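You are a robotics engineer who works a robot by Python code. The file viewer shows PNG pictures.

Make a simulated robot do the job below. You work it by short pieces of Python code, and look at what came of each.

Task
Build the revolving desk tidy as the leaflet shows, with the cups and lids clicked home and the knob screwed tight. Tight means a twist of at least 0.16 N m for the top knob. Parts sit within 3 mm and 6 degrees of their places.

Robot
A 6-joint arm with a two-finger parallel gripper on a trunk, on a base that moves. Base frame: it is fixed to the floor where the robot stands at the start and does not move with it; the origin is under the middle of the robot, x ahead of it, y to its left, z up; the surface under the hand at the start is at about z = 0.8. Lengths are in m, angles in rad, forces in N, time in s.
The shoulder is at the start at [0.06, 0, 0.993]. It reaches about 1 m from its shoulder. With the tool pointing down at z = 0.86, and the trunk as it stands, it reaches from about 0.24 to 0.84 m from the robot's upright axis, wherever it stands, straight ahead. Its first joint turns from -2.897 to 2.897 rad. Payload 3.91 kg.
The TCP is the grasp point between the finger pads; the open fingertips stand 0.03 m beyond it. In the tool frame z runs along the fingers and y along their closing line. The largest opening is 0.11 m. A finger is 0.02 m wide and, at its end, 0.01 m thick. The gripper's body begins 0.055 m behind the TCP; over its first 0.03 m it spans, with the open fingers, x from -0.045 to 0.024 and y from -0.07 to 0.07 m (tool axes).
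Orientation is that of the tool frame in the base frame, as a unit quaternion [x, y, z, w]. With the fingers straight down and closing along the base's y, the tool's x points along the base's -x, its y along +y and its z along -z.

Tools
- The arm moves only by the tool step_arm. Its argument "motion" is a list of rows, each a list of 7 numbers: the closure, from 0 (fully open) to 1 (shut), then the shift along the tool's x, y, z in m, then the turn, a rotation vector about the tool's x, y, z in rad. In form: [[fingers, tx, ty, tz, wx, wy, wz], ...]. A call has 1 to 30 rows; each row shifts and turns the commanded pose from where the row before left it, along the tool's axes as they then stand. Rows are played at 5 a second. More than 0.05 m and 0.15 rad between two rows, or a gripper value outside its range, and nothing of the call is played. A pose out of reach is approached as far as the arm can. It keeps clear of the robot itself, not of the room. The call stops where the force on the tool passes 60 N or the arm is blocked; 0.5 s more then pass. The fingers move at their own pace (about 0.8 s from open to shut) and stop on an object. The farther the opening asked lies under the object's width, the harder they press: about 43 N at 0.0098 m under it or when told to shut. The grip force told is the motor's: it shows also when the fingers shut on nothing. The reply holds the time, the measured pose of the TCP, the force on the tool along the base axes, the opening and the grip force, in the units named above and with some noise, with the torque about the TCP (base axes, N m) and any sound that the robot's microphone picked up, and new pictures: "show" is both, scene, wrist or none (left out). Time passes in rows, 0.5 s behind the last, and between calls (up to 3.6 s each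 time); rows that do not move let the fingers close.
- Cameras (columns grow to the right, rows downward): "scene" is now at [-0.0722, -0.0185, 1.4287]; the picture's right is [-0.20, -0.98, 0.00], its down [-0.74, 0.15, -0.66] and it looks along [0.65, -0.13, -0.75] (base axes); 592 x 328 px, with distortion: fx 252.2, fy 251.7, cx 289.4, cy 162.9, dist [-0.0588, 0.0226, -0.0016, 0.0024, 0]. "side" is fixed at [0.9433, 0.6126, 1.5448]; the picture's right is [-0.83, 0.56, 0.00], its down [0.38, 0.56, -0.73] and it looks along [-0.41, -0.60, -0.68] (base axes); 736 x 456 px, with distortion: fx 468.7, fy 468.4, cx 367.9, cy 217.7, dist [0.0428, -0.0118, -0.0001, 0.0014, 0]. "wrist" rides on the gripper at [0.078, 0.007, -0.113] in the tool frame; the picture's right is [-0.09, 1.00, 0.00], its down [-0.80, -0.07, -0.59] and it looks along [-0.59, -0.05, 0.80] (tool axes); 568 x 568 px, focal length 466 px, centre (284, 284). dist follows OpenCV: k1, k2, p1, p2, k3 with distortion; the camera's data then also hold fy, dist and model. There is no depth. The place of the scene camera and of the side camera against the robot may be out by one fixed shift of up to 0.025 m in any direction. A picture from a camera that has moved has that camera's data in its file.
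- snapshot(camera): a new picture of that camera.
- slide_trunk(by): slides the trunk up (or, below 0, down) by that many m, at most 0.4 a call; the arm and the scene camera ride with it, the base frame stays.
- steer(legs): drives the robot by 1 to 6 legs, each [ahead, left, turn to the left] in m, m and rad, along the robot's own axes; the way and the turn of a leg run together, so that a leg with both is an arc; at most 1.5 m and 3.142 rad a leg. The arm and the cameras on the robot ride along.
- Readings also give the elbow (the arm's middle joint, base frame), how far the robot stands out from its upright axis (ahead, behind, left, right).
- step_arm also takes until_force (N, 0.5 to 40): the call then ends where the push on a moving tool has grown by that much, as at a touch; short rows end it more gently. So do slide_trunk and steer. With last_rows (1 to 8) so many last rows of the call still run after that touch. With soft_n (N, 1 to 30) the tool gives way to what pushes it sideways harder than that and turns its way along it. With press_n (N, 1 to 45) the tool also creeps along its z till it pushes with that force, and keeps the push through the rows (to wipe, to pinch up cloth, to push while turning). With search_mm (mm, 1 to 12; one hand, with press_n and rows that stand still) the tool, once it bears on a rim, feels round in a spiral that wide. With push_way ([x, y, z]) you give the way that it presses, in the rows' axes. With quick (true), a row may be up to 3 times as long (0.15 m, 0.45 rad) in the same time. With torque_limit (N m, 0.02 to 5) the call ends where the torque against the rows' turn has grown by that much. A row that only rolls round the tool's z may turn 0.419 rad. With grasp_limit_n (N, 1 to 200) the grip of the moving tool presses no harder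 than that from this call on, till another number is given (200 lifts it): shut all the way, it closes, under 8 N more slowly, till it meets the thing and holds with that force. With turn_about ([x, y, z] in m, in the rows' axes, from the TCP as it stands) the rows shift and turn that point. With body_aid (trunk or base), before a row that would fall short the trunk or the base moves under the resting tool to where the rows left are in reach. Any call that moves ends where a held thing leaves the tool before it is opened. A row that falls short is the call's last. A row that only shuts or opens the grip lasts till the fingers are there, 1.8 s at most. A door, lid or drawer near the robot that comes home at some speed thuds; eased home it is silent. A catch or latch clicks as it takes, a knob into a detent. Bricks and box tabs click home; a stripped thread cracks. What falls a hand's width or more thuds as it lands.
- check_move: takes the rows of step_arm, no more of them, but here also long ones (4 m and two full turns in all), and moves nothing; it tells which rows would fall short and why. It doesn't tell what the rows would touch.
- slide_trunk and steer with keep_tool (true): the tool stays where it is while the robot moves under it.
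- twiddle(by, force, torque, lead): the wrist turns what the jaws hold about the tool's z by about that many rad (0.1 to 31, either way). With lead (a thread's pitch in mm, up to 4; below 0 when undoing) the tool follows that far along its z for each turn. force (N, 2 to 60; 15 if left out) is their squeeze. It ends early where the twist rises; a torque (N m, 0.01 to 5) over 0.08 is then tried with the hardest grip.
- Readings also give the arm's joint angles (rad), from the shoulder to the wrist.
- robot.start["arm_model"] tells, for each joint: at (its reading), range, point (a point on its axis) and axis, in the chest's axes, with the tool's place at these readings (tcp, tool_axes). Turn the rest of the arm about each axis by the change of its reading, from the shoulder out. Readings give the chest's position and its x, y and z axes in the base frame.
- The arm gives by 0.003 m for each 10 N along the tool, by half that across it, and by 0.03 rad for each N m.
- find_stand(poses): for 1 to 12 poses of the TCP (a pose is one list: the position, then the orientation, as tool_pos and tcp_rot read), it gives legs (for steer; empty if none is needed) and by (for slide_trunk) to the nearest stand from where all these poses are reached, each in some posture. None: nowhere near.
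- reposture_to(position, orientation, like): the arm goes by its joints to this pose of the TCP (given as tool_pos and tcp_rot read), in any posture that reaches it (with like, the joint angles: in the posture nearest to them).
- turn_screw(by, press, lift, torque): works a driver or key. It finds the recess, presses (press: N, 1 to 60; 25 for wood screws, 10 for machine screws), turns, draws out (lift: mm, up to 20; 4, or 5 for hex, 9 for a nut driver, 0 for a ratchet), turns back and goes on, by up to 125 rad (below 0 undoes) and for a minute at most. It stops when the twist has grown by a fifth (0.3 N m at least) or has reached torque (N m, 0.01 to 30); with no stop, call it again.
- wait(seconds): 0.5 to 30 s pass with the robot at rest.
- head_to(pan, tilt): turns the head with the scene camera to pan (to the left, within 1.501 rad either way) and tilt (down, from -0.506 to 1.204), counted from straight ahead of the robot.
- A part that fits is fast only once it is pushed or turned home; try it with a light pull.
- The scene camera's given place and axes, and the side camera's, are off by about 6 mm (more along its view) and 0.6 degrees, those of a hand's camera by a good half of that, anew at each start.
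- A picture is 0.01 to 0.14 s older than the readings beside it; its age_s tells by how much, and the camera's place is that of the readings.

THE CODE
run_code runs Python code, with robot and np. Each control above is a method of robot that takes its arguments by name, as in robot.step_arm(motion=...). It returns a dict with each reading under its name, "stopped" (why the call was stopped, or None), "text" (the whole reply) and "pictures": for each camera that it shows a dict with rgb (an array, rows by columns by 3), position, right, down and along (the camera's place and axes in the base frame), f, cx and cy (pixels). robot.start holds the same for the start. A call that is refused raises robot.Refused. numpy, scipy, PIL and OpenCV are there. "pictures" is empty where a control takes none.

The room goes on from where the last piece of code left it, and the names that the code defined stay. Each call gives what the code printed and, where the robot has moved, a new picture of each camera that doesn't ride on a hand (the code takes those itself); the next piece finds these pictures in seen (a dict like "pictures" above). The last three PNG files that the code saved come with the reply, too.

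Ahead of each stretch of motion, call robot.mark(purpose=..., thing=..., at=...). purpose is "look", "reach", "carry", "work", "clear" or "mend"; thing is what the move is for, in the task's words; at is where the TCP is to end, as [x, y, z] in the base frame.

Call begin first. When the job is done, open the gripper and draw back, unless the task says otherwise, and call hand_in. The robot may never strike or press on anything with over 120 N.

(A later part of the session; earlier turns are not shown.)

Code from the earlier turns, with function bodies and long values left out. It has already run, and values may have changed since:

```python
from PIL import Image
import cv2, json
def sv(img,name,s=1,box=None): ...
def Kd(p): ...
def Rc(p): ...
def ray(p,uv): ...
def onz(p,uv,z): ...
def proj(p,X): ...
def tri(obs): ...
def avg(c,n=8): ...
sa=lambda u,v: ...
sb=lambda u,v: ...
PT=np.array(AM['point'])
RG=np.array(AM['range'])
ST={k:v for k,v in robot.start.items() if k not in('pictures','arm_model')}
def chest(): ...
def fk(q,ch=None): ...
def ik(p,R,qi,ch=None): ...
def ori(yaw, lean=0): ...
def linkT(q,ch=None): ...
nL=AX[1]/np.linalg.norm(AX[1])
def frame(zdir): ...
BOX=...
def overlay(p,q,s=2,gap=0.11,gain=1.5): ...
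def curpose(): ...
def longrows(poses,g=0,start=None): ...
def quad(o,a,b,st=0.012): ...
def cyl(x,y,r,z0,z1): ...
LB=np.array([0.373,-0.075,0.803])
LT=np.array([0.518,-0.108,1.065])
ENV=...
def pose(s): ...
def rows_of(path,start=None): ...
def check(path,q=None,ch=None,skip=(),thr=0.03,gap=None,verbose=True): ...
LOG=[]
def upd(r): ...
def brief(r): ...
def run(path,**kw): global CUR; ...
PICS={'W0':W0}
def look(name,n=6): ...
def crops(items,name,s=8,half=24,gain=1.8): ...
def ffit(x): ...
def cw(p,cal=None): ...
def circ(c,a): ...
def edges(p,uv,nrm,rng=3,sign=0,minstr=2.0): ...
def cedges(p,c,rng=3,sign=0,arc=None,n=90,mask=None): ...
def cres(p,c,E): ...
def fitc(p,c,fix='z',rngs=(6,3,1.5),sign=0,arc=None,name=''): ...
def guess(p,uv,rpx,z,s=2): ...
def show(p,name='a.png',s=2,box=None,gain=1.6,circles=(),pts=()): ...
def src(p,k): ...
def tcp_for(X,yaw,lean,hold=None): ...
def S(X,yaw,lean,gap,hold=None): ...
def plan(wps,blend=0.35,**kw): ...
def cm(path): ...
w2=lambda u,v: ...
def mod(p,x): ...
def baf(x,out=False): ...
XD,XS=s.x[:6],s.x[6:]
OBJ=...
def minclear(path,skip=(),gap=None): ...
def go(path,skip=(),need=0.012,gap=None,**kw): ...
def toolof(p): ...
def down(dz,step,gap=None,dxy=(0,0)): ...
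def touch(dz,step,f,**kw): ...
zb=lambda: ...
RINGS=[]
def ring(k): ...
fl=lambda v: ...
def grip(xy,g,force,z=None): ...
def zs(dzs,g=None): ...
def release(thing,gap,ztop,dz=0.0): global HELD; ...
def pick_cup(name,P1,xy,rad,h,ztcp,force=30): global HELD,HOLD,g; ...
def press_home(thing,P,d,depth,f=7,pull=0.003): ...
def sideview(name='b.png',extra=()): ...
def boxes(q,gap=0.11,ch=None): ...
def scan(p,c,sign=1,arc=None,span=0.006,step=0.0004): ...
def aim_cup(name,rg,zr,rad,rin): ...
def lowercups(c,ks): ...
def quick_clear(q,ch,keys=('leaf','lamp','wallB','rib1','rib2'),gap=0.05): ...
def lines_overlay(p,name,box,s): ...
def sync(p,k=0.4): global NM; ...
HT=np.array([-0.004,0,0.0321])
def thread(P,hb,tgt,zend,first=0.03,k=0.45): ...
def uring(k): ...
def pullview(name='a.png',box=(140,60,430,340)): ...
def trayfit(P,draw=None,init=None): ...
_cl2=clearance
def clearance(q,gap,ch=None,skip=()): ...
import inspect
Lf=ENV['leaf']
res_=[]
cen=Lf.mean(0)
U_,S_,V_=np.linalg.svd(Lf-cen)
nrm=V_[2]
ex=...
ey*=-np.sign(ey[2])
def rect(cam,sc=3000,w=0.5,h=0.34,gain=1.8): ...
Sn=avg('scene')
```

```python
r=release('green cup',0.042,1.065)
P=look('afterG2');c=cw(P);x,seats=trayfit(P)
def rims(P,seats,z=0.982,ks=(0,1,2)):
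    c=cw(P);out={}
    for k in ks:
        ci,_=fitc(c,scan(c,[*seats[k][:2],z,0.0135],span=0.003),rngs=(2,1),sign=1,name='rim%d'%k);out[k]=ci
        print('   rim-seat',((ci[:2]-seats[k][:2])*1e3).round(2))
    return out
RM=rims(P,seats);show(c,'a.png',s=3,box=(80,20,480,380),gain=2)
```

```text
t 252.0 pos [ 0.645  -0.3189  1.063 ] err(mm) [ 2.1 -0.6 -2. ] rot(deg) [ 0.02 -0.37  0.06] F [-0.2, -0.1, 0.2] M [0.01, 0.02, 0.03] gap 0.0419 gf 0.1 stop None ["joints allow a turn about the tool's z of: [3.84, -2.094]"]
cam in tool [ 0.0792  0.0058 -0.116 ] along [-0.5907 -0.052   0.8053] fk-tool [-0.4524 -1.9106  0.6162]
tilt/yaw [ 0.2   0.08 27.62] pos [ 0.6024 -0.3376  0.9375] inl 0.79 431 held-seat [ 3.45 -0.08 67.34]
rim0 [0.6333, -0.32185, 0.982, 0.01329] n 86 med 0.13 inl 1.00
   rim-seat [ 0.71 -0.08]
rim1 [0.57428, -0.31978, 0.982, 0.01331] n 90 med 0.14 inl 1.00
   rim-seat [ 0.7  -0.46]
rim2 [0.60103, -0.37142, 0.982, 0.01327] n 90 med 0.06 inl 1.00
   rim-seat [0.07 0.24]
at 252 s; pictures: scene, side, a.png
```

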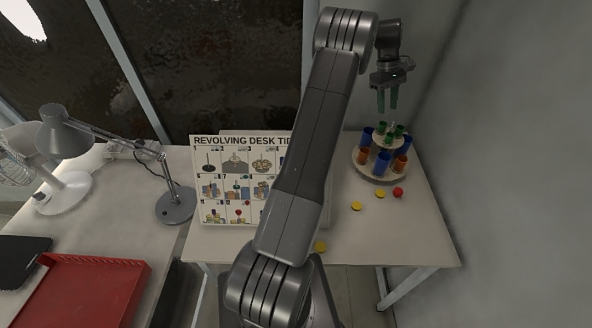

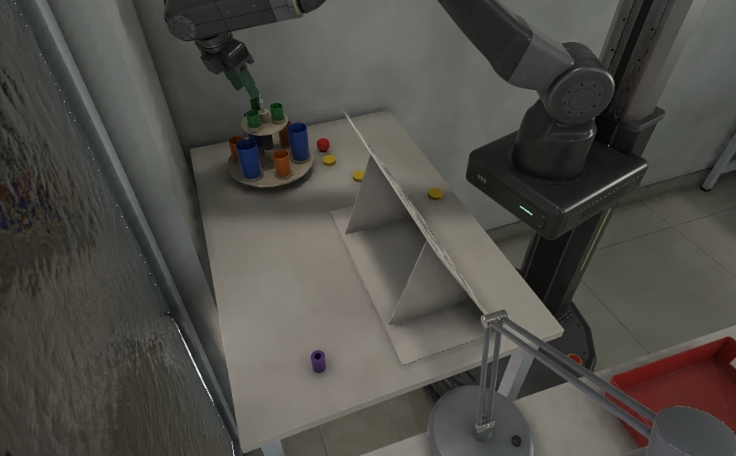

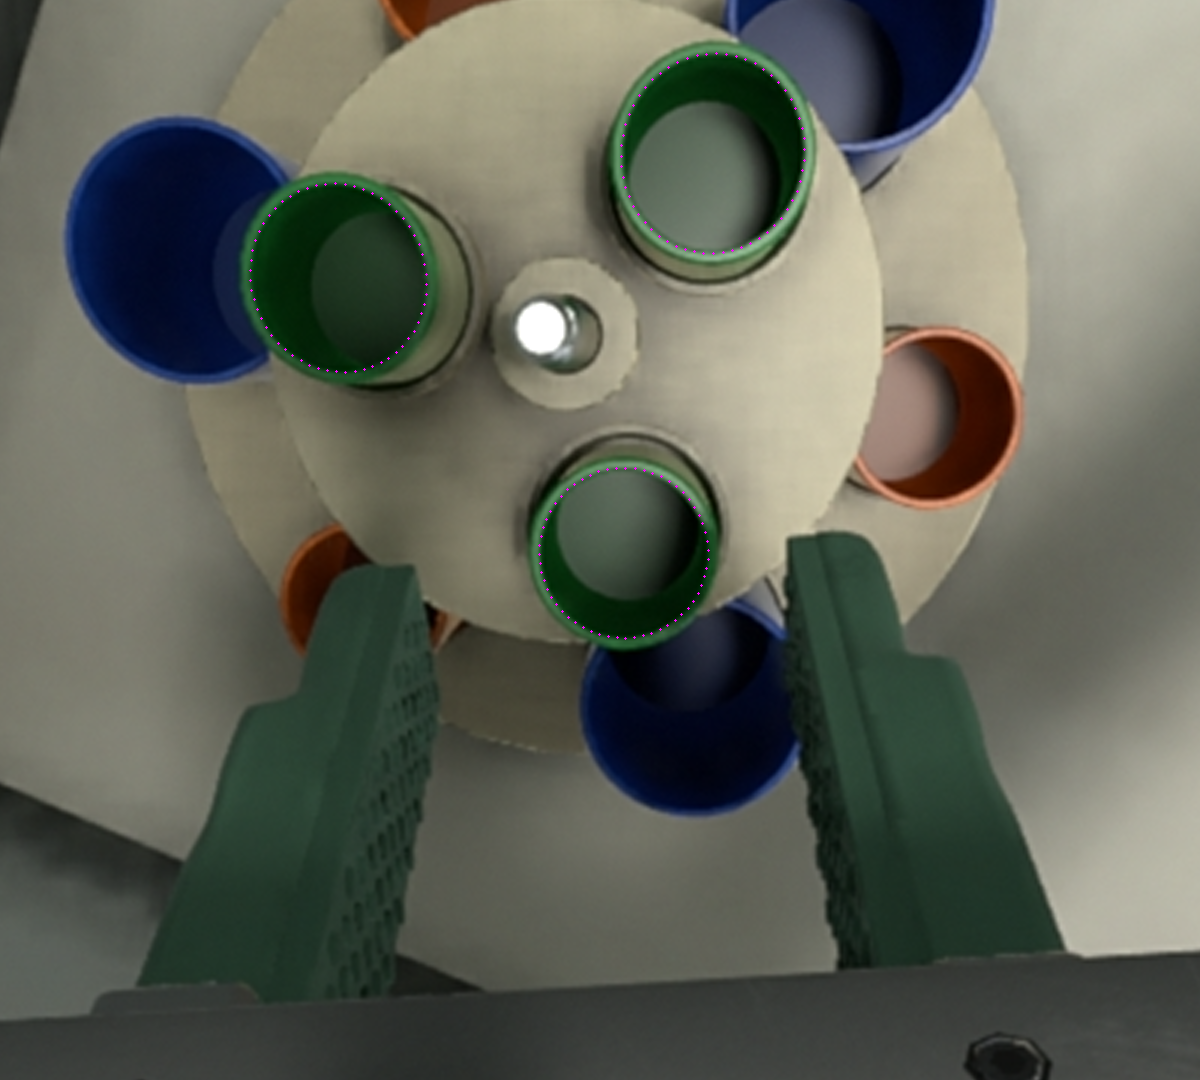

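```python
UA=27.6
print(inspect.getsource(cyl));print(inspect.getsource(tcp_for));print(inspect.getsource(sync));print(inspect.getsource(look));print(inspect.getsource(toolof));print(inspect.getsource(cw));print(BOX)
print(ENV['u1'].min(0),ENV['u1'].max(0))
ENV['u0']=ENV['u1']+np.r_[uring(0)-ENV['u1'][:,:2].mean(0),0]
HL=np.array([0,0,0.0315])
for nm in ('y1','y2','y3'):
    for ln in (0,15):
        for yw in (30,15,0,-20,-40,-60,-80):
            s=S((*OBJ[nm][:2],0.8),yw,ln,0.048,HL if ln==0 else HT)
            q,e=ik(*pose(s),np.array(ST['joint angles']),None)
            cl=clearance(q,0.048,None,(nm,))
            print(nm,ln,yw,'err %.3f'%e,q.round(2),sorted([(round(float(v),3),k) for k,v in cl.items()])[:3])
```

```text
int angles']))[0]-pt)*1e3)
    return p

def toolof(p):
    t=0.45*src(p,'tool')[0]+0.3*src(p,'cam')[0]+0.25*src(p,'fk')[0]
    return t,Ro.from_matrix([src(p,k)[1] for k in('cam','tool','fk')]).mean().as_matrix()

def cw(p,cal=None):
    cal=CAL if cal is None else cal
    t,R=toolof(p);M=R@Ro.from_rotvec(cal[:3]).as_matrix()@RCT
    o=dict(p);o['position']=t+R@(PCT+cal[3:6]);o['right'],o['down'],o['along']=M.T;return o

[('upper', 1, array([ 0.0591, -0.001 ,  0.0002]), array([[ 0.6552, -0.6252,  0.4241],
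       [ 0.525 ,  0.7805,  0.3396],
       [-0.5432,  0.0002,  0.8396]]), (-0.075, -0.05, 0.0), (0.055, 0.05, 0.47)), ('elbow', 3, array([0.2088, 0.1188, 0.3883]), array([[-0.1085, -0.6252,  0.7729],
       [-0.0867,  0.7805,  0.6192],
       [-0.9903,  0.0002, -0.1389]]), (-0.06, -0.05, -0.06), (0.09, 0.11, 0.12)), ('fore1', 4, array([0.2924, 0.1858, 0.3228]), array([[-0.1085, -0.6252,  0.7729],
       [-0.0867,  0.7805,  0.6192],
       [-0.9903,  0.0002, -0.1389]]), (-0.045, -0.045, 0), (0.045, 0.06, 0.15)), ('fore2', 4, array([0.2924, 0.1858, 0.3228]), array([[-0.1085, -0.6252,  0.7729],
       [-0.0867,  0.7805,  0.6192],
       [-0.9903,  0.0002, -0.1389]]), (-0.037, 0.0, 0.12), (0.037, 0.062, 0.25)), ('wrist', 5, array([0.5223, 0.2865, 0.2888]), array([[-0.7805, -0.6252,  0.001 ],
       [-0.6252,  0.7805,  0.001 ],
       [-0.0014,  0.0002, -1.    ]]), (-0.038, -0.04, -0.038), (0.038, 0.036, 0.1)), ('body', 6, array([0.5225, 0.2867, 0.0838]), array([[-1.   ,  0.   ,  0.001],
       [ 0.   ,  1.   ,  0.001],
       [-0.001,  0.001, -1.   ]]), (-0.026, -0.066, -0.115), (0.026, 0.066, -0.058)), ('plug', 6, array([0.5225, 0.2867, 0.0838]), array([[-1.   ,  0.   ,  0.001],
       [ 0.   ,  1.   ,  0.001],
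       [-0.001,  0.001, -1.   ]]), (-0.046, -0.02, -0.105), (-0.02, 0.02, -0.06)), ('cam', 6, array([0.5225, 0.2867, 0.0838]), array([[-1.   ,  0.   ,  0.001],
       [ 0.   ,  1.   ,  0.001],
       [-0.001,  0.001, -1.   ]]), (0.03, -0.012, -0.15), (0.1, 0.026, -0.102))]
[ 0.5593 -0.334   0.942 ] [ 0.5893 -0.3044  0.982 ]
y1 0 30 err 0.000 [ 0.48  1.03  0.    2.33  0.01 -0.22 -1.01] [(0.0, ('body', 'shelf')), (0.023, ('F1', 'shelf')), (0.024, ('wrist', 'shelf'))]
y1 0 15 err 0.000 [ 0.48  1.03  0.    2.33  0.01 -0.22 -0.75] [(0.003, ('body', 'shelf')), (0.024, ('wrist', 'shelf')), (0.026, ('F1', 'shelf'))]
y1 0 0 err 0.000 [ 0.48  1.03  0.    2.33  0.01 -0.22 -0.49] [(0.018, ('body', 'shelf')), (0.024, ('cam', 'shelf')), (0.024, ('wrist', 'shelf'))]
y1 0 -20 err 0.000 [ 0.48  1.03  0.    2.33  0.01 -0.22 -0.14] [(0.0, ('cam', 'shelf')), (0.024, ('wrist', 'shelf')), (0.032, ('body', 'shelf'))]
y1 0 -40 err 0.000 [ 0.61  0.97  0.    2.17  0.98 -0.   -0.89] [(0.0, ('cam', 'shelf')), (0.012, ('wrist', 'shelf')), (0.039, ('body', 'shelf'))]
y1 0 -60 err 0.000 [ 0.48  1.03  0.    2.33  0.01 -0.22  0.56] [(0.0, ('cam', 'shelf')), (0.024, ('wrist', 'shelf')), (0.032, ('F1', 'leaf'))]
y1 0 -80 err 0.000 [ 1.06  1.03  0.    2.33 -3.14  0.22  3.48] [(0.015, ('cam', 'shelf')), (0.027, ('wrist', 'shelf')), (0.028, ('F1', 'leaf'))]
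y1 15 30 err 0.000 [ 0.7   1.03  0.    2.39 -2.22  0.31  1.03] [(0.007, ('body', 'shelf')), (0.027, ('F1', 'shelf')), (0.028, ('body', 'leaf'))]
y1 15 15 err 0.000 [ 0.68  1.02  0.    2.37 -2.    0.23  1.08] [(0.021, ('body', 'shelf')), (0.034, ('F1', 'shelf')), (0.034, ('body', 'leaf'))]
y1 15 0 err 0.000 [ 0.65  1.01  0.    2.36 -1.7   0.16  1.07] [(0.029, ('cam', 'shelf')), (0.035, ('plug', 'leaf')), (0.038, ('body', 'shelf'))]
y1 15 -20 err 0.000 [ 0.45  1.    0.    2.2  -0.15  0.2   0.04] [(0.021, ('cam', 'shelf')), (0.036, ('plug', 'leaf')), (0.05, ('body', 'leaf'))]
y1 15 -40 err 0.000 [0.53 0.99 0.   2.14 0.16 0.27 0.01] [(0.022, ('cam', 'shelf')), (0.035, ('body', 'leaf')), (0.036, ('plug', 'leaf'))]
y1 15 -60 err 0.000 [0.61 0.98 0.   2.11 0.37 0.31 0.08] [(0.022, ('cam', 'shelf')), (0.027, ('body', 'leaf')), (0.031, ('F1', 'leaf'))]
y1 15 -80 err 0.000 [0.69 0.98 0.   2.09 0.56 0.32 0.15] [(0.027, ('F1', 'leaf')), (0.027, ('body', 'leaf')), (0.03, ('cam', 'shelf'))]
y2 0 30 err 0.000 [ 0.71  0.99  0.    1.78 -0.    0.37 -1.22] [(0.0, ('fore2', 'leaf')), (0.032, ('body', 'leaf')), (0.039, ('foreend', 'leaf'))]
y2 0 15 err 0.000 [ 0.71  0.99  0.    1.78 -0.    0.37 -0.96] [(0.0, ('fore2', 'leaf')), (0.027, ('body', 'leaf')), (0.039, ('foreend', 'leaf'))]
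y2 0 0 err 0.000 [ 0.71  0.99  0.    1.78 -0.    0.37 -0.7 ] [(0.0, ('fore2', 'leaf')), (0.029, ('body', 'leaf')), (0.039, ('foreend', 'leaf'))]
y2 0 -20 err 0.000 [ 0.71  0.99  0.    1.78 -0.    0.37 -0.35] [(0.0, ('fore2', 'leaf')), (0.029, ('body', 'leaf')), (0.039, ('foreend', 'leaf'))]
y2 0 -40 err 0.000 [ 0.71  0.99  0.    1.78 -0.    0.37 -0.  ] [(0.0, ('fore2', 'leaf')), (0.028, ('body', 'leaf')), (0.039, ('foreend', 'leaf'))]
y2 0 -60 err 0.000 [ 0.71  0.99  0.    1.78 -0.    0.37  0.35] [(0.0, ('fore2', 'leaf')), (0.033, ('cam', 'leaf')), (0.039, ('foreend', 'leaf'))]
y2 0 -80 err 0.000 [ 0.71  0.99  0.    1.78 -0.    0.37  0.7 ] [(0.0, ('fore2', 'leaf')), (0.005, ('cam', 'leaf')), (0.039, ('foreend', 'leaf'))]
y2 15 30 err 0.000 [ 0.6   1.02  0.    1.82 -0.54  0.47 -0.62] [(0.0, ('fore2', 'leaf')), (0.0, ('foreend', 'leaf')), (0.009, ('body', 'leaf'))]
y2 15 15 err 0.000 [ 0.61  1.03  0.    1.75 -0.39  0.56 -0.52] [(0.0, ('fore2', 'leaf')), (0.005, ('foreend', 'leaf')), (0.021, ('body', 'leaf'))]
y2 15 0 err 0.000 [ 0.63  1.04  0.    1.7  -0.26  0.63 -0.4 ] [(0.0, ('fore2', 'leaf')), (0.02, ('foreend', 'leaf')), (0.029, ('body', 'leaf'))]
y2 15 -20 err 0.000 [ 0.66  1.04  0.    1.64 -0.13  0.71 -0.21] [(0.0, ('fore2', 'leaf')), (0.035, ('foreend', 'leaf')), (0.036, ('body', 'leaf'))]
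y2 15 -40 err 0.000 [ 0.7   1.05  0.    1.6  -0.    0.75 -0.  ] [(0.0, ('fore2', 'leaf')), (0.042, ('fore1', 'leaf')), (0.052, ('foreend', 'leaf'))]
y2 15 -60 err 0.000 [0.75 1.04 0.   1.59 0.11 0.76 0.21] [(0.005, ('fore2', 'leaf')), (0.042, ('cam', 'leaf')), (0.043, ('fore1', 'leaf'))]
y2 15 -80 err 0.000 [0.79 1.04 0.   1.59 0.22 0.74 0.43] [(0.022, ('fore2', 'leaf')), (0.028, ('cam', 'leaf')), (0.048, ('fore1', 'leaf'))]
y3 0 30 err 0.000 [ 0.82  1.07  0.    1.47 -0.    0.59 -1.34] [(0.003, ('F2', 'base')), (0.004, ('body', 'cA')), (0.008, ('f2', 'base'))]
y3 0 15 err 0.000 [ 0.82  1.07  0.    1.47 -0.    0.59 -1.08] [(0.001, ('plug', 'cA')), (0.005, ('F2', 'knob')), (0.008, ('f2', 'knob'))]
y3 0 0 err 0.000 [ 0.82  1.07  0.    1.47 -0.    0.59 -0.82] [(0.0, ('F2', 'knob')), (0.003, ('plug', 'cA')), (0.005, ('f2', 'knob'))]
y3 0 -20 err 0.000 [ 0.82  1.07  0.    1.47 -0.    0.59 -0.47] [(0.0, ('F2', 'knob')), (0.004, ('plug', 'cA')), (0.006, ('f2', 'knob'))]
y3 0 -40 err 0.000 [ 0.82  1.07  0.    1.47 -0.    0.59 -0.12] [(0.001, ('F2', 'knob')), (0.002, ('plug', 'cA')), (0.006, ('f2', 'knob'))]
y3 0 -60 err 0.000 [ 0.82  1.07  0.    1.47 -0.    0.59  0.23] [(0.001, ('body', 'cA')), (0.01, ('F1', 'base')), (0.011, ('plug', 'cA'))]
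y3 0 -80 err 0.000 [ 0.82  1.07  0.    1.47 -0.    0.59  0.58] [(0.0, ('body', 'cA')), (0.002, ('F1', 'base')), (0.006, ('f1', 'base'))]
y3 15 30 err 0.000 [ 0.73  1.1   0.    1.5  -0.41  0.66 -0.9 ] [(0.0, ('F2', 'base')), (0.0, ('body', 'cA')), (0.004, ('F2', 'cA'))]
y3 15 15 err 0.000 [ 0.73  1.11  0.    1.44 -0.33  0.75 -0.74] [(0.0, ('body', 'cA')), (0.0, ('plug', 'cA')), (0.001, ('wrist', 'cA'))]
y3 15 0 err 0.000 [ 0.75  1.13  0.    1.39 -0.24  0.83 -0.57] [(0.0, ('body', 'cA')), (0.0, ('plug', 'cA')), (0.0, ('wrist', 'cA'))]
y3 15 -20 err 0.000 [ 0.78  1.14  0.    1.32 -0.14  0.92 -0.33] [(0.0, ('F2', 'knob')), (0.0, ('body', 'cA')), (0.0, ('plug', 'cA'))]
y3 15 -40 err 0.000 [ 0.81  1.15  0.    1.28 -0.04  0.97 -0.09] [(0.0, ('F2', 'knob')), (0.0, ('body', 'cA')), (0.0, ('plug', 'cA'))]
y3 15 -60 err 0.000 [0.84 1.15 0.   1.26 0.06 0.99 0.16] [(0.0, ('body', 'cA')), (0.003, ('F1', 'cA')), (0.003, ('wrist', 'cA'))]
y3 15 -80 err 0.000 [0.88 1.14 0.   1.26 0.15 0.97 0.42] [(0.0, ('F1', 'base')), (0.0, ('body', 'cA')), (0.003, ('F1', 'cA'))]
at 252 s; pictures: none, as the robot has not moved
```

```python
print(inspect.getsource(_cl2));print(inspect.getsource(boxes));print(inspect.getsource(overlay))
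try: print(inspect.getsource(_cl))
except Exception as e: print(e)
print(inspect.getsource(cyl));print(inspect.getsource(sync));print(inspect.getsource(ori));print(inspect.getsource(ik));print(RG)
for k in ENV: print(k,ENV[k].min(0),ENV[k].max(0),len(ENV[k]))
```

```text
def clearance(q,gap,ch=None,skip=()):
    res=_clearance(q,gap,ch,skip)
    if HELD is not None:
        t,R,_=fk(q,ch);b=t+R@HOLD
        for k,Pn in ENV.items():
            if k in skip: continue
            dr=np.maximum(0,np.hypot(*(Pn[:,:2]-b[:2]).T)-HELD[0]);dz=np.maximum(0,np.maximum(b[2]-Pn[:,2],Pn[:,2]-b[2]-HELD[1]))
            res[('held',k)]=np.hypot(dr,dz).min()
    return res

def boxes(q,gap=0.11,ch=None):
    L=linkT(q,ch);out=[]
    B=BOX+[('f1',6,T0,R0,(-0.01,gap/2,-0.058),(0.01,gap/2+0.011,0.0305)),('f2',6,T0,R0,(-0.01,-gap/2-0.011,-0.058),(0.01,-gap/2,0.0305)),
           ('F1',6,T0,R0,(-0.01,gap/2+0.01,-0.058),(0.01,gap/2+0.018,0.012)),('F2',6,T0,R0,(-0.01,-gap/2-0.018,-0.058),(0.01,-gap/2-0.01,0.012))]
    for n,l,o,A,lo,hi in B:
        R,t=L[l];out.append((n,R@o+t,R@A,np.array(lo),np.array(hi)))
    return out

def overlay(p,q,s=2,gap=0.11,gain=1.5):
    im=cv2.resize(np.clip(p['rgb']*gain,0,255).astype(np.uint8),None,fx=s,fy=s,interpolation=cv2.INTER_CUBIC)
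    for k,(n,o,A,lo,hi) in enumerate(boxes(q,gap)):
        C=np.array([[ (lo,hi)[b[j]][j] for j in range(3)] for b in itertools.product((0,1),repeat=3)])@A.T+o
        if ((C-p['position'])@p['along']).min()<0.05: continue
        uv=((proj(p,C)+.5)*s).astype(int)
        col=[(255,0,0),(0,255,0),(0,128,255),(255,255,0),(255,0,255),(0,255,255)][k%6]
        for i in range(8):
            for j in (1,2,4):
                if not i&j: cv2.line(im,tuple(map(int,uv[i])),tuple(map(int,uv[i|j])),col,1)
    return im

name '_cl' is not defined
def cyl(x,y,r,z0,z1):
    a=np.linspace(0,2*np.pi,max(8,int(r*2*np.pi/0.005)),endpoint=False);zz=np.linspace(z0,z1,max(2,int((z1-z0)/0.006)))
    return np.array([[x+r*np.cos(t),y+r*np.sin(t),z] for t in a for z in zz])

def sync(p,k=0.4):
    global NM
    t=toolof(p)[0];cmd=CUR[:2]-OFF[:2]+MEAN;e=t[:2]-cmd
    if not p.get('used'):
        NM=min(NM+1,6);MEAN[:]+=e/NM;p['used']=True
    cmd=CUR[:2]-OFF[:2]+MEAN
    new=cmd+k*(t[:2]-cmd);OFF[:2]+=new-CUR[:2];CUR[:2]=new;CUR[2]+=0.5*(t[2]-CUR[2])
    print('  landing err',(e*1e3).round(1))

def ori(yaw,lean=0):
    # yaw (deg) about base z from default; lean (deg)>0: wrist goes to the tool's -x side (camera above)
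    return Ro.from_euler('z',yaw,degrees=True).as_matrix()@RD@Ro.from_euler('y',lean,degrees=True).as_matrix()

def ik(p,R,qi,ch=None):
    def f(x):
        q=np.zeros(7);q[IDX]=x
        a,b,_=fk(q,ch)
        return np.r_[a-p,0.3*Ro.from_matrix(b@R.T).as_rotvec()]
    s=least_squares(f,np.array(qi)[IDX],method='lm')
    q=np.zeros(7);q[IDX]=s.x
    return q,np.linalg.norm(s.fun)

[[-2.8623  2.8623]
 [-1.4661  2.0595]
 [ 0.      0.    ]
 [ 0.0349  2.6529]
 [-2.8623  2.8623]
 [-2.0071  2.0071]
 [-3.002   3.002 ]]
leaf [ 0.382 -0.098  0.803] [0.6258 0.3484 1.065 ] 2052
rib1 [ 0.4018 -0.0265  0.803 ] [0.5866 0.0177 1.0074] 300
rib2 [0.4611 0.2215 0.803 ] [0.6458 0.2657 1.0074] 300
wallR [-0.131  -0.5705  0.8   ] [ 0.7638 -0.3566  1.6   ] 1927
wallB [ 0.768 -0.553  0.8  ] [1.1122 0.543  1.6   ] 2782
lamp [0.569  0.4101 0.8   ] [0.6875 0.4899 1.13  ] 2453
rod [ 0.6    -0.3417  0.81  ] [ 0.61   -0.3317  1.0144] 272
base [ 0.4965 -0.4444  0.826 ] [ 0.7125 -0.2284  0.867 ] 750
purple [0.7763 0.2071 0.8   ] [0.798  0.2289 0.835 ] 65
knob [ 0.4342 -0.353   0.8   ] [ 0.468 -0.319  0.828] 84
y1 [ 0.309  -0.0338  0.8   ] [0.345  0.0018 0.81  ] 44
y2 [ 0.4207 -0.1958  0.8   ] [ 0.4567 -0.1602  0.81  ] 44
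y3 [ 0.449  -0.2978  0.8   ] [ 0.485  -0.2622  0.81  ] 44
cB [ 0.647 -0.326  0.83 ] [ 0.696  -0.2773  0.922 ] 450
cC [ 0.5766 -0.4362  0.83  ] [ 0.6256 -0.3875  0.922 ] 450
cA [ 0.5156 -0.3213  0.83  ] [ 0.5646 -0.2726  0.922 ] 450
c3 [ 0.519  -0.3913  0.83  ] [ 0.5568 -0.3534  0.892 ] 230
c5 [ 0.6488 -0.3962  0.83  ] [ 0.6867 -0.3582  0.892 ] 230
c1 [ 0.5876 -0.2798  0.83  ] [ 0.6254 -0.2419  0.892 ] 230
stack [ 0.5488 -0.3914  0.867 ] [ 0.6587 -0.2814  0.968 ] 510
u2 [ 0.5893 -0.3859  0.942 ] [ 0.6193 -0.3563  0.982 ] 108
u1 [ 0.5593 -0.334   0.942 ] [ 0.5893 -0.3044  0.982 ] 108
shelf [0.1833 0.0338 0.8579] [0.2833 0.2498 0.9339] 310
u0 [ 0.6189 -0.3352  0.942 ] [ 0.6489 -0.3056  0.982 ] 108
at 252 s; pictures: none, as the robot has not moved
```

```python
s=S((*OBJ['y2'][:2],0.8),0,0,0.046,HL)
q,e=ik(*pose(s),np.array(ST['joint angles']),None)
for n,o,A,lo,hi in boxes(q,0.046):
    Lc=(ENV['leaf']-o)@A;dd=np.linalg.norm(np.maximum(0,np.maximum(lo-Lc,Lc-hi)),axis=1)
    print(n,(o+A@[0,0,lo[2]]).round(3),(o+A@[0,0,hi[2]]).round(3),A[:,1].round(2),dd.min().round(3),ENV['leaf'][dd.argmin()].round(3))
print(ST['chest position'],ST['elbow'],ST['joint angles'],ST['trunk travel left (down, up)'])
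Dn=mod(avg('side'),XD)
Image.fromarray(overlay(Dn,np.array(ST['joint angles']),2,0.042)).save('a.png')
Image.fromarray(overlay(Dn,q,2,0.046)).save('b.png')
```

```text
upper [0.164 0.141 1.114] [ 0.464 -0.114  1.371] [0.65 0.76 0.  ] 0.214 [ 0.542 -0.036  1.065]
elbow [ 0.401 -0.061  1.446] [ 0.45  -0.103  1.278] [0.65 0.76 0.  ] 0.205 [0.551 0.003 1.065]
fore1 [ 0.414 -0.072  1.265] [ 0.455 -0.106  1.125] [ 0.65  0.76 -0.  ] 0.071 [ 0.533 -0.075  1.065]
fore2 [ 0.446 -0.099  1.153] [ 0.482 -0.129  1.032] [ 0.65  0.76 -0.  ] 0.0 [ 0.511 -0.094  1.037]
wrist [ 0.439 -0.178  1.075] [ 0.439 -0.178  0.937] [0.65 0.76 0.  ] 0.049 [ 0.453 -0.081  0.93 ]
body [ 0.439 -0.178  0.947] [ 0.439 -0.178  0.89 ] [-0.  1.  0.] 0.029 [ 0.464 -0.084  0.952]
plug [ 0.439 -0.178  0.937] [ 0.439 -0.178  0.892] [-0.  1.  0.] 0.076 [ 0.46  -0.083  0.945]
cam [ 0.439 -0.178  0.982] [ 0.439 -0.178  0.934] [-0.  1.  0.] 0.083 [ 0.449 -0.08   0.923]
f1 [ 0.439 -0.178  0.89 ] [ 0.439 -0.178  0.801] [-0.  1.  0.] 0.068 [ 0.433 -0.077  0.895]
f2 [ 0.439 -0.178  0.89 ] [ 0.439 -0.178  0.801] [-0.  1.  0.] 0.124 [ 0.437 -0.077  0.902]
F1 [ 0.439 -0.178  0.89 ] [ 0.439 -0.178  0.819] [-0.  1.  0.] 0.061 [ 0.433 -0.077  0.895]
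F2 [ 0.439 -0.178  0.89 ] [ 0.439 -0.178  0.819] [-0.  1.  0.] 0.134 [ 0.441 -0.078  0.909]
[0.1053, 0.142, 1.1135] [0.4593, -0.0501, 1.36] [0.592, 1.077, 0.0, 0.691, -0.258, 1.602, -0.833] [-0.528, 0.012]
at 252 s; pictures: a.png, b.png
```

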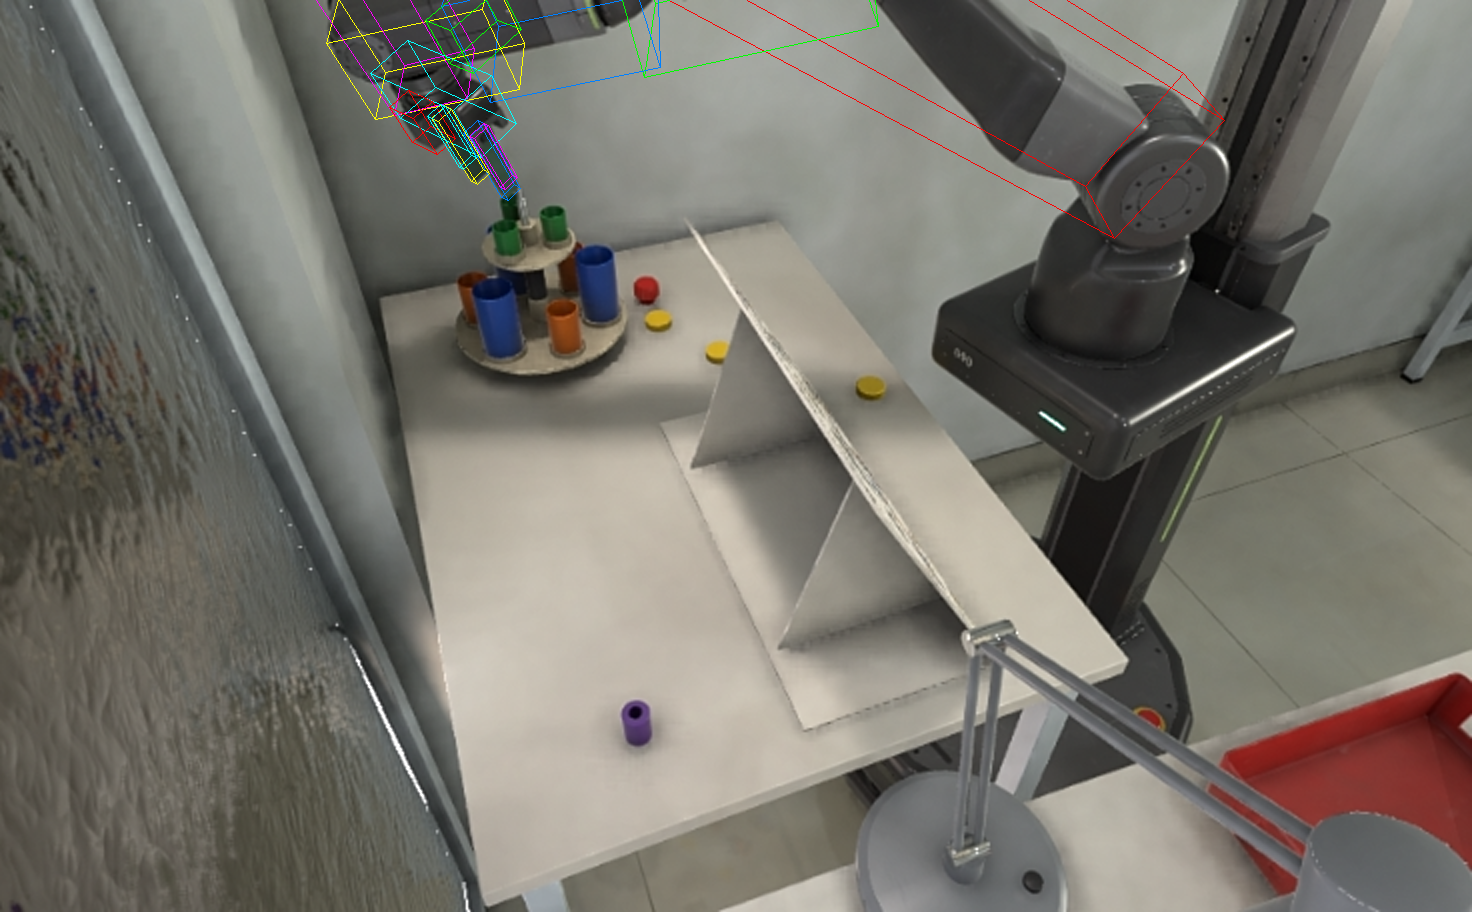

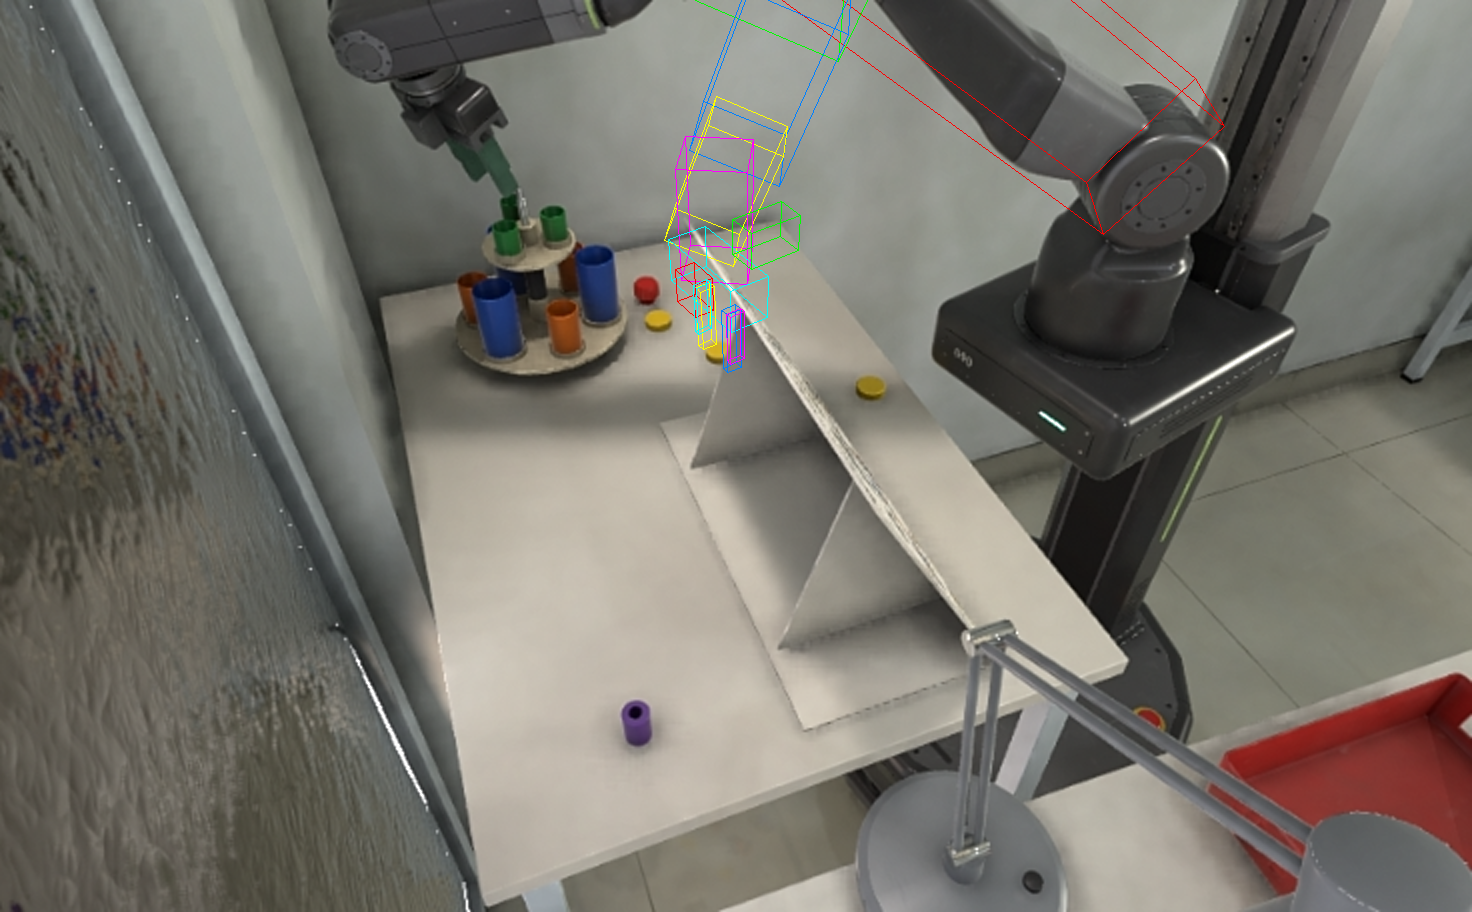

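```python
qn=np.array(ST['joint angles']);R4,t4=linkT(qn,None)[4];o=R4@PT[5]+t4;n=R4@nL
print(PT,o,n)
pts=[o+a*n for a in np.arange(-0.06,0.131,0.02)]
show(Dn,'a.png',s=7,box=(130,0,340,110),gain=2.2,pts=pts)
Sn=mod(avg('scene'),XS)
show(Sn,'b.png',s=7,box=(290,0,440,130),gain=2.2,pts=pts)
print([proj(Dn,p).round(1) for p in pts]);print([proj(Sn,p).round(1) for p in pts])
```

```text
[[ 0.0592 -0.0008 -0.1798]
 [ 0.0591 -0.001   0.0002]
 [ 0.1138  0.0428  0.1085]
 [ 0.2088  0.1188  0.3883]
 [ 0.2924  0.1858  0.3228]
 [ 0.5223  0.2865  0.2888]
 [ 0.5223  0.2866  0.2188]] [ 0.7112 -0.3032  1.2567] [ 0.498   0.8308 -0.2484]
[array([193.3, -25.2]), array([191.9, -18.9]), array([190.4, -12.4]), array([188.9,  -5.8]), array([187.3,   1. ]), array([185.8,   8. ]), array([184.1,  15.1]), array([182.5,  22.5]), array([180.8,  30. ]), array([179. ,  37.7])]
[array([412.1,  30.4]), array([404.3,  31.3]), array([396.6,  32.2]), array([389.1,  33.2]), array([381.8,  34.1]), array([374.6,  34.9]), array([367.5,  35.8]), array([360.6,  36.7]), array([353.8,  37.5]), array([347.2,  38.4])]
at 252 s; pictures: a.png, b.png
```

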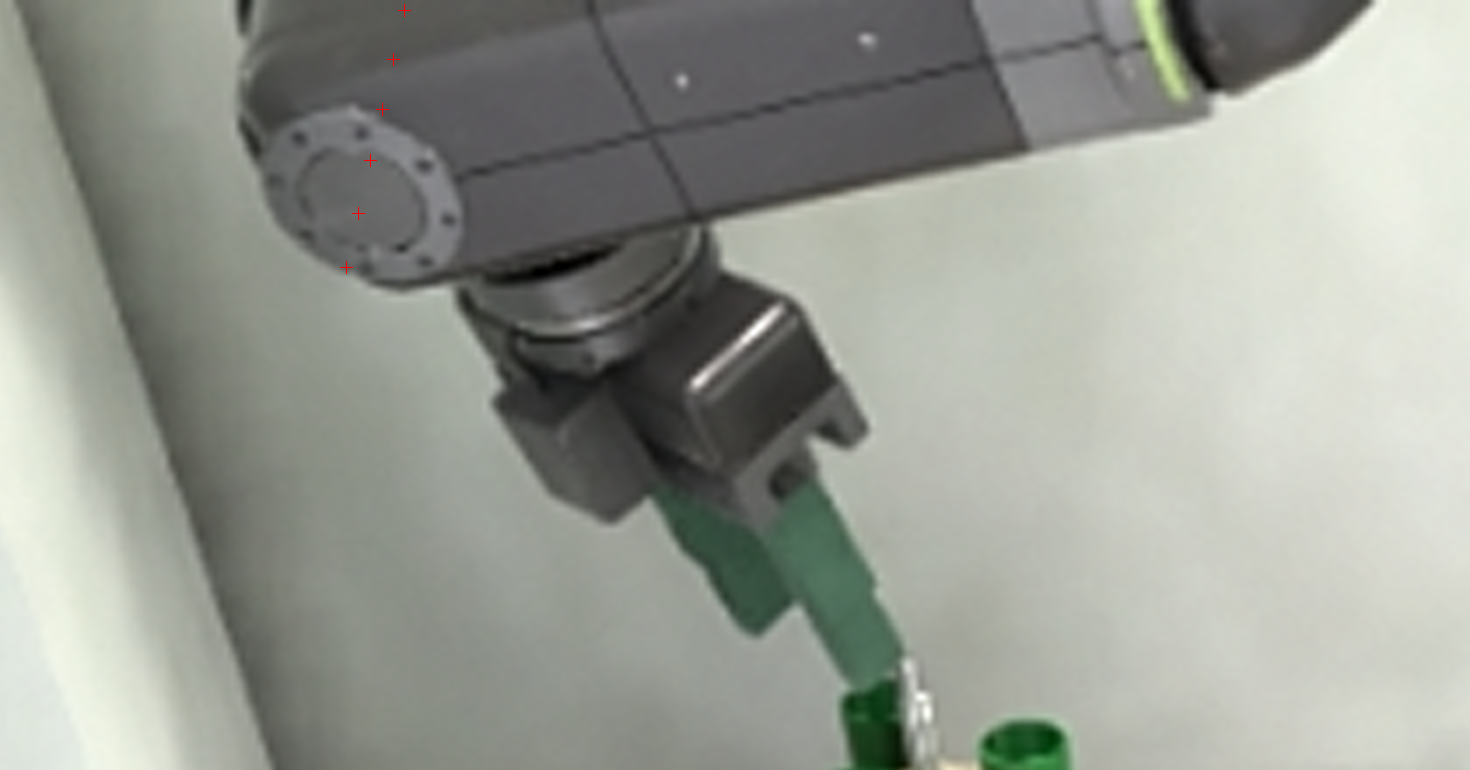

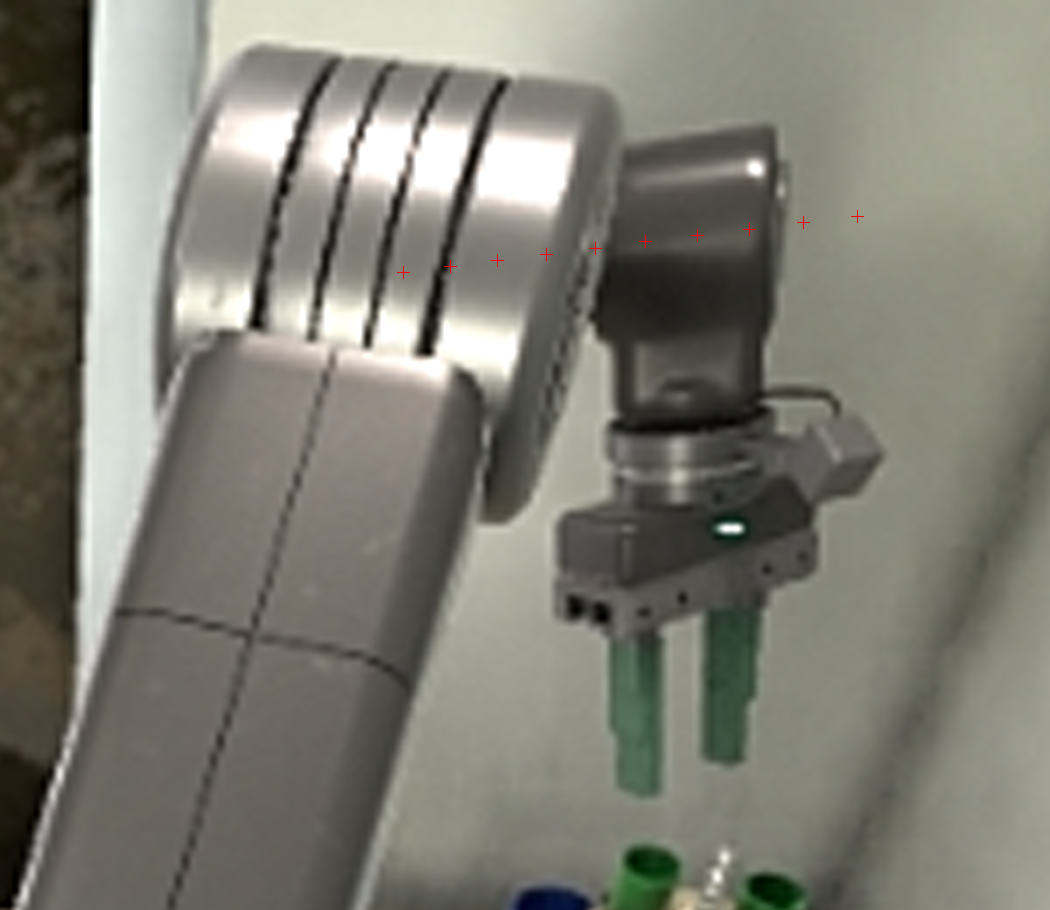

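```python
for i,b in enumerate(BOX):
    if b[0]=='fore2': BOX[i]=(*b[:4],(-0.037,-0.035,0.08),(0.037,0.033,0.25))
    if b[0]=='fore1': BOX[i]=(*b[:4],(-0.045,-0.045,0),(0.045,0.045,0.1))
def clearance(q,gap,ch=None,skip=()):
    res=_cl2(q,gap,ch,skip)
    R,t=linkT(q,ch)[4];o=R@PT[5]+t;n=R@nL
    for k,Pn in ENV.items():
        if k in skip: continue
        L=Pn-o;a=L@n;rr=np.linalg.norm(L-a[:,None]*n,axis=1)
        res[('foreend',k)]=np.hypot(np.maximum(0,rr-0.035),np.maximum(0,np.maximum(-a,a-0.097))).min()
    return res
Image.fromarray(overlay(Dn,qn,6,0.042,2.2)[0:660,780:2100]).save('a.png')
Image.fromarray(overlay(Sn,qn,7,0.042,2.2)[0:900,2030:3080]).save('b.png')
def hold_flat(ln,low=0.0015):
    # lid's bottom centre in the tool frame so that the lowest finger corner is 'low' over the table
    a=np.radians(ln);x=-0.004*np.clip(ln/15,-1,1)
    z=(0.03*np.cos(a)+0.009*abs(np.sin(a))+low+x*np.sin(a))/np.cos(a)
    return np.array([x,0,z])
print(hold_flat(15),hold_flat(0),hold_flat(-15),S((0,0,0.8),0,15,0,hold_flat(15)),S((0,0,0.8012),0,15,0,HT))
for nm in ('y2','y3'):
    out=[]
    for ln in (-20,-15,-10,-5,0,10,15,20):
        for yw in range(-130,101,10):
            s=S((*OBJ[nm][:2],0.8),yw,ln,0.046,hold_flat(ln))
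            q,e=ik(*pose(s),np.array([0.75,1.0,0,1.6,0,0.5,-0.75-np.radians(yw)]),None)
            cl=clearance(q,0.046,None,(nm,'wallB','lamp','rib2','purple'))
            m=sorted([(round(float(v),3),k) for k,v in cl.items()])[:2]
            out.append((m[0][0],ln,yw,round(e,3),q[4:].round(2).tolist(),m))
    for ln in (-20,-15,-10,-5,0,10,15,20):
        for o_ in sorted([o_ for o_ in out if o_[1]==ln],reverse=True)[:4]: print(nm,o_)
```

```text
[-0.004   0.      0.0329] [-0.      0.      0.0315] [0.004  0.     0.0329] [ 0.0046  0.      0.8328  0.     15.      0.    ] [ 0.0044  0.      0.8332  0.     15.      0.    ]
y2 (0.052, -20, 60, np.float64(0.0), [0.51, 0.71, -2.36], [(0.052, ('F2', 'y3')), (0.056, ('f2', 'y3'))])
y2 (0.048, -20, 50, np.float64(0.0), [0.58, 0.66, -2.27], [(0.048, ('F2', 'y3')), (0.053, ('f2', 'y3'))])
y2 (0.046, -20, 70, np.float64(0.0), [0.44, 0.76, -2.46], [(0.046, ('body', 'cA')), (0.058, ('F2', 'y3'))])
y2 (0.046, -20, 40, np.float64(0.0), [0.65, 0.6, -2.18], [(0.046, ('F2', 'y3')), (0.052, ('f2', 'y3'))])
y2 (0.055, -15, 60, np.float64(0.0), [0.43, 0.62, -2.27], [(0.055, ('F2', 'y3')), (0.057, ('body', 'cA'))])
y2 (0.05, -15, 50, np.float64(0.0), [0.49, 0.58, -2.15], [(0.05, ('F2', 'y3')), (0.055, ('f2', 'y3'))])
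y2 (0.049, -15, 70, np.float64(0.0), [0.38, 0.66, -2.38], [(0.049, ('body', 'cA')), (0.06, ('F2', 'y3'))])
y2 (0.047, -15, 90, np.float64(0.0), [0.27, 0.72, -2.6], [(0.047, ('body', 'cA')), (0.054, ('fore2', 'leaf'))])
y2 (0.046, -10, 50, np.float64(0.0), [0.37, 0.5, -2.01], [(0.046, ('fore2', 'leaf')), (0.048, ('foreend', 'leaf'))])
y2 (0.045, -10, 60, np.float64(0.0), [0.33, 0.53, -2.14], [(0.045, ('fore2', 'leaf')), (0.048, ('foreend', 'leaf'))])
y2 (0.045, -10, 40, np.float64(0.0), [0.4, 0.46, -1.86], [(0.045, ('fore2', 'leaf')), (0.047, ('F2', 'y3'))])
y2 (0.043, -10, 70, np.float64(0.0), [0.29, 0.56, -2.27], [(0.043, ('fore2', 'leaf')), (0.046, ('foreend', 'leaf'))])
y2 (0.023, -5, 50, np.float64(0.0), [0.21, 0.43, -1.82], [(0.023, ('fore2', 'leaf')), (0.024, ('foreend', 'leaf'))])
y2 (0.022, -5, 70, np.float64(0.0), [0.18, 0.47, -2.13], [(0.022, ('fore2', 'leaf')), (0.024, ('foreend', 'leaf'))])
y2 (0.022, -5, 60, np.float64(0.0), [0.19, 0.45, -1.98], [(0.022, ('fore2', 'leaf')), (0.024, ('foreend', 'leaf'))])
y2 (0.022, -5, 40, np.float64(0.0), [0.22, 0.41, -1.65], [(0.022, ('fore2', 'leaf')), (0.024, ('foreend', 'leaf'))])
y2 (0.006, 0, 100, np.float64(0.0), [-0.0, 0.37, -2.45], [(0.006, ('foreend', 'leaf')), (0.011, ('fore2', 'leaf'))])
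y2 (0.006, 0, 90, np.float64(0.0), [-0.0, 0.37, -2.27], [(0.006, ('foreend', 'leaf')), (0.011, ('fore2', 'leaf'))])
y2 (0.006, 0, 80, np.float64(0.0), [-0.0, 0.37, -2.1], [(0.006, ('foreend', 'leaf')), (0.011, ('fore2', 'leaf'))])
y2 (0.006, 0, 70, np.float64(0.0), [-0.0, 0.37, -1.92], [(0.006, ('foreend', 'leaf')), (0.011, ('fore2', 'leaf'))])
y2 (0.029, 10, 100, np.float64(0.0), [-1.9, 0.09, -0.71], [(0.029, ('plug', 'leaf')), (0.036, ('wrist', 'leaf'))])
y2 (0.028, 10, -70, np.float64(0.0), [0.13, 0.63, 0.36], [(0.028, ('cam', 'leaf')), (0.028, ('fore2', 'leaf'))])
y2 (0.027, 10, -130, np.float64(0.0), [0.37, 0.5, 1.14], [(0.027, ('cam', 'leaf')), (0.046, ('fore2', 'leaf'))])
y2 (0.026, 10, 90, np.float64(0.0), [-1.6, 0.12, -0.78], [(0.026, ('wrist', 'leaf')), (0.03, ('plug', 'leaf'))])
y2 (0.036, 15, -130, np.float64(0.0), [0.49, 0.58, 0.99], [(0.036, ('cam', 'leaf')), (0.05, ('F1', 'y3'))])
y2 (0.034, 15, -70, np.float64(0.0), [0.16, 0.76, 0.32], [(0.034, ('cam', 'leaf')), (0.04, ('fore2', 'leaf'))])
y2 (0.032, 15, -60, np.float64(0.0), [0.11, 0.76, 0.21], [(0.032, ('fore2', 'leaf')), (0.043, ('cam', 'leaf'))])
y2 (0.032, 15, -100, np.float64(0.0), [0.33, 0.7, 0.65], [(0.032, ('cam', 'leaf')), (0.045, ('body', 'cA'))])
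y2 (0.046, 20, -110, np.float64(0.0), [0.44, 0.76, 0.68], [(0.046, ('body', 'cA')), (0.047, ('cam', 'leaf'))])
y2 (0.046, 20, -130, np.float64(0.0), [0.58, 0.66, 0.87], [(0.046, ('cam', 'leaf')), (0.048, ('F1', 'y3'))])
y2 (0.045, 20, -120, np.float64(0.0), [0.51, 0.71, 0.78], [(0.045, ('cam', 'leaf')), (0.052, ('F1', 'y3'))])
y2 (0.043, 20, -70, np.float64(0.0), [0.19, 0.88, 0.29], [(0.043, ('cam', 'leaf')), (0.045, ('plug', 'cA'))])
y3 (0.009, -20, -70, np.float64(0.0), [-2.31, 0.1, 2.52], [(0.009, ('F1', 'base')), (0.013, ('f1', 'base'))])
y3 (0.008, -20, -50, np.float64(0.004), [-0.18, 0.02, 0.22], [(0.008, ('f2', 'knob')), (0.011, ('F2', 'knob'))])
y3 (0.008, -20, -60, np.float64(0.02), [-0.48, 0.05, 0.69], [(0.008, ('f2', 'knob')), (0.012, ('F1', 'base'))])
y3 (0.007, -20, 30, np.float64(0.0), [0.54, 0.72, -1.93], [(0.007, ('F2', 'base')), (0.008, ('F2', 'knob'))])
y3 (0.012, -15, -60, np.float64(0.0), [-0.52, 0.13, 0.74], [(0.012, ('f2', 'knob')), (0.013, ('F1', 'base'))])
y3 (0.008, -15, -50, np.float64(0.0), [-0.09, 0.17, 0.15], [(0.008, ('f2', 'knob')), (0.01, ('F2', 'knob'))])
y3 (0.007, -15, -70, np.float64(0.0), [-0.94, 0.12, 1.32], [(0.007, ('F1', 'base')), (0.011, ('body', 'cA'))])
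y3 (0.005, -15, 30, np.float64(0.0), [0.42, 0.67, -1.8], [(0.005, ('F2', 'base')), (0.01, ('f2', 'base'))])
y3 (0.012, -10, -60, np.float64(0.0), [-0.14, 0.31, 0.37], [(0.012, ('F1', 'base')), (0.013, ('f2', 'knob'))])
y3 (0.009, -10, -50, np.float64(0.0), [-0.03, 0.32, 0.09], [(0.009, ('F2', 'knob')), (0.009, ('f2', 'knob'))])
y3 (0.006, -10, 20, np.float64(0.0), [0.3, 0.59, -1.49], [(0.006, ('F2', 'knob')), (0.008, ('f2', 'knob'))])
y3 (0.005, -10, 30, np.float64(0.0), [0.29, 0.63, -1.66], [(0.005, ('F2', 'base')), (0.01, ('f2', 'base'))])
y3 (0.008, -5, -50, np.float64(0.0), [-0.01, 0.46, 0.06], [(0.008, ('F2', 'knob')), (0.008, ('plug', 'cA'))])
y3 (0.008, -5, -60, np.float64(0.0), [-0.05, 0.46, 0.28], [(0.008, ('body', 'cA')), (0.011, ('F1', 'base'))])
y3 (0.007, -5, 20, np.float64(0.0), [0.15, 0.58, -1.33], [(0.007, ('F2', 'knob')), (0.007, ('plug', 'cA'))])
y3 (0.005, -5, 30, np.float64(0.0), [0.15, 0.61, -1.51], [(0.005, ('F2', 'base')), (0.009, ('f2', 'base'))])
y3 (0.004, 0, 30, np.float64(0.0), [-0.0, 0.59, -1.34], [(0.004, ('F2', 'base')), (0.004, ('body', 'cA'))])
y3 (0.004, 0, -50, np.float64(0.0), [-0.0, 0.59, 0.05], [(0.004, ('plug', 'cA')), (0.007, ('F2', 'knob'))])
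y3 (0.003, 0, 20, np.float64(0.0), [-0.0, 0.59, -1.17], [(0.003, ('plug', 'cA')), (0.008, ('F2', 'base'))])
y3 (0.002, 0, -40, np.float64(0.0), [-0.0, 0.59, -0.12], [(0.002, ('F2', 'knob')), (0.002, ('plug', 'cA'))])
y3 (0.0, 10, 100, np.float64(0.0), [-0.32, 0.33, -2.23], [(0.0, ('body', 'cA')), (0.003, ('F2', 'base'))])
y3 (0.0, 10, 90, np.float64(0.0), [-0.37, 0.36, -2.01], [(0.0, ('body', 'cA')), (0.001, ('F2', 'base'))])
y3 (0.0, 10, 80, np.float64(0.0), [-0.39, 0.39, -1.81], [(0.0, ('F2', 'base')), (0.0, ('body', 'cA'))])
y3 (0.0, 10, 70, np.float64(0.0), [-0.39, 0.43, -1.63], [(0.0, ('F2', 'base')), (0.0, ('body', 'cA'))])
y3 (0.001, 15, -130, np.float64(0.0), [0.36, 0.79, 1.06], [(0.001, ('F1', 'base')), (0.004, ('body', 'cA'))])
y3 (0.0, 15, 100, np.float64(0.0), [-0.95, 0.18, -1.64], [(0.0, ('body', 'cA')), (0.003, ('F2', 'base'))])
y3 (0.0, 15, 90, np.float64(0.0), [-0.87, 0.24, -1.52], [(0.0, ('body', 'cA')), (0.001, ('F2', 'base'))])
y3 (0.0, 15, 80, np.float64(0.0), [-0.78, 0.31, -1.42], [(0.0, ('F2', 'base')), (0.0, ('body', 'cA'))])
y3 (0.004, 20, 100, np.float64(0.0), [-1.93, 0.17, -0.76], [(0.004, ('F2', 'base')), (0.008, ('body', 'cA'))])
y3 (0.001, 20, -130, np.float64(0.0), [0.45, 0.86, 0.97], [(0.001, ('F1', 'base')), (0.007, ('f1', 'base'))])
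y3 (0.0, 20, 90, np.float64(0.0), [-1.59, 0.23, -0.86], [(0.0, ('body', 'cA')), (0.001, ('F2', 'base'))])
y3 (0.0, 20, 80, np.float64(0.0), [-1.29, 0.3, -0.94], [(0.0, ('F2', 'base')), (0.0, ('body', 'cA'))])
at 252 s; pictures: a.png, b.png
```

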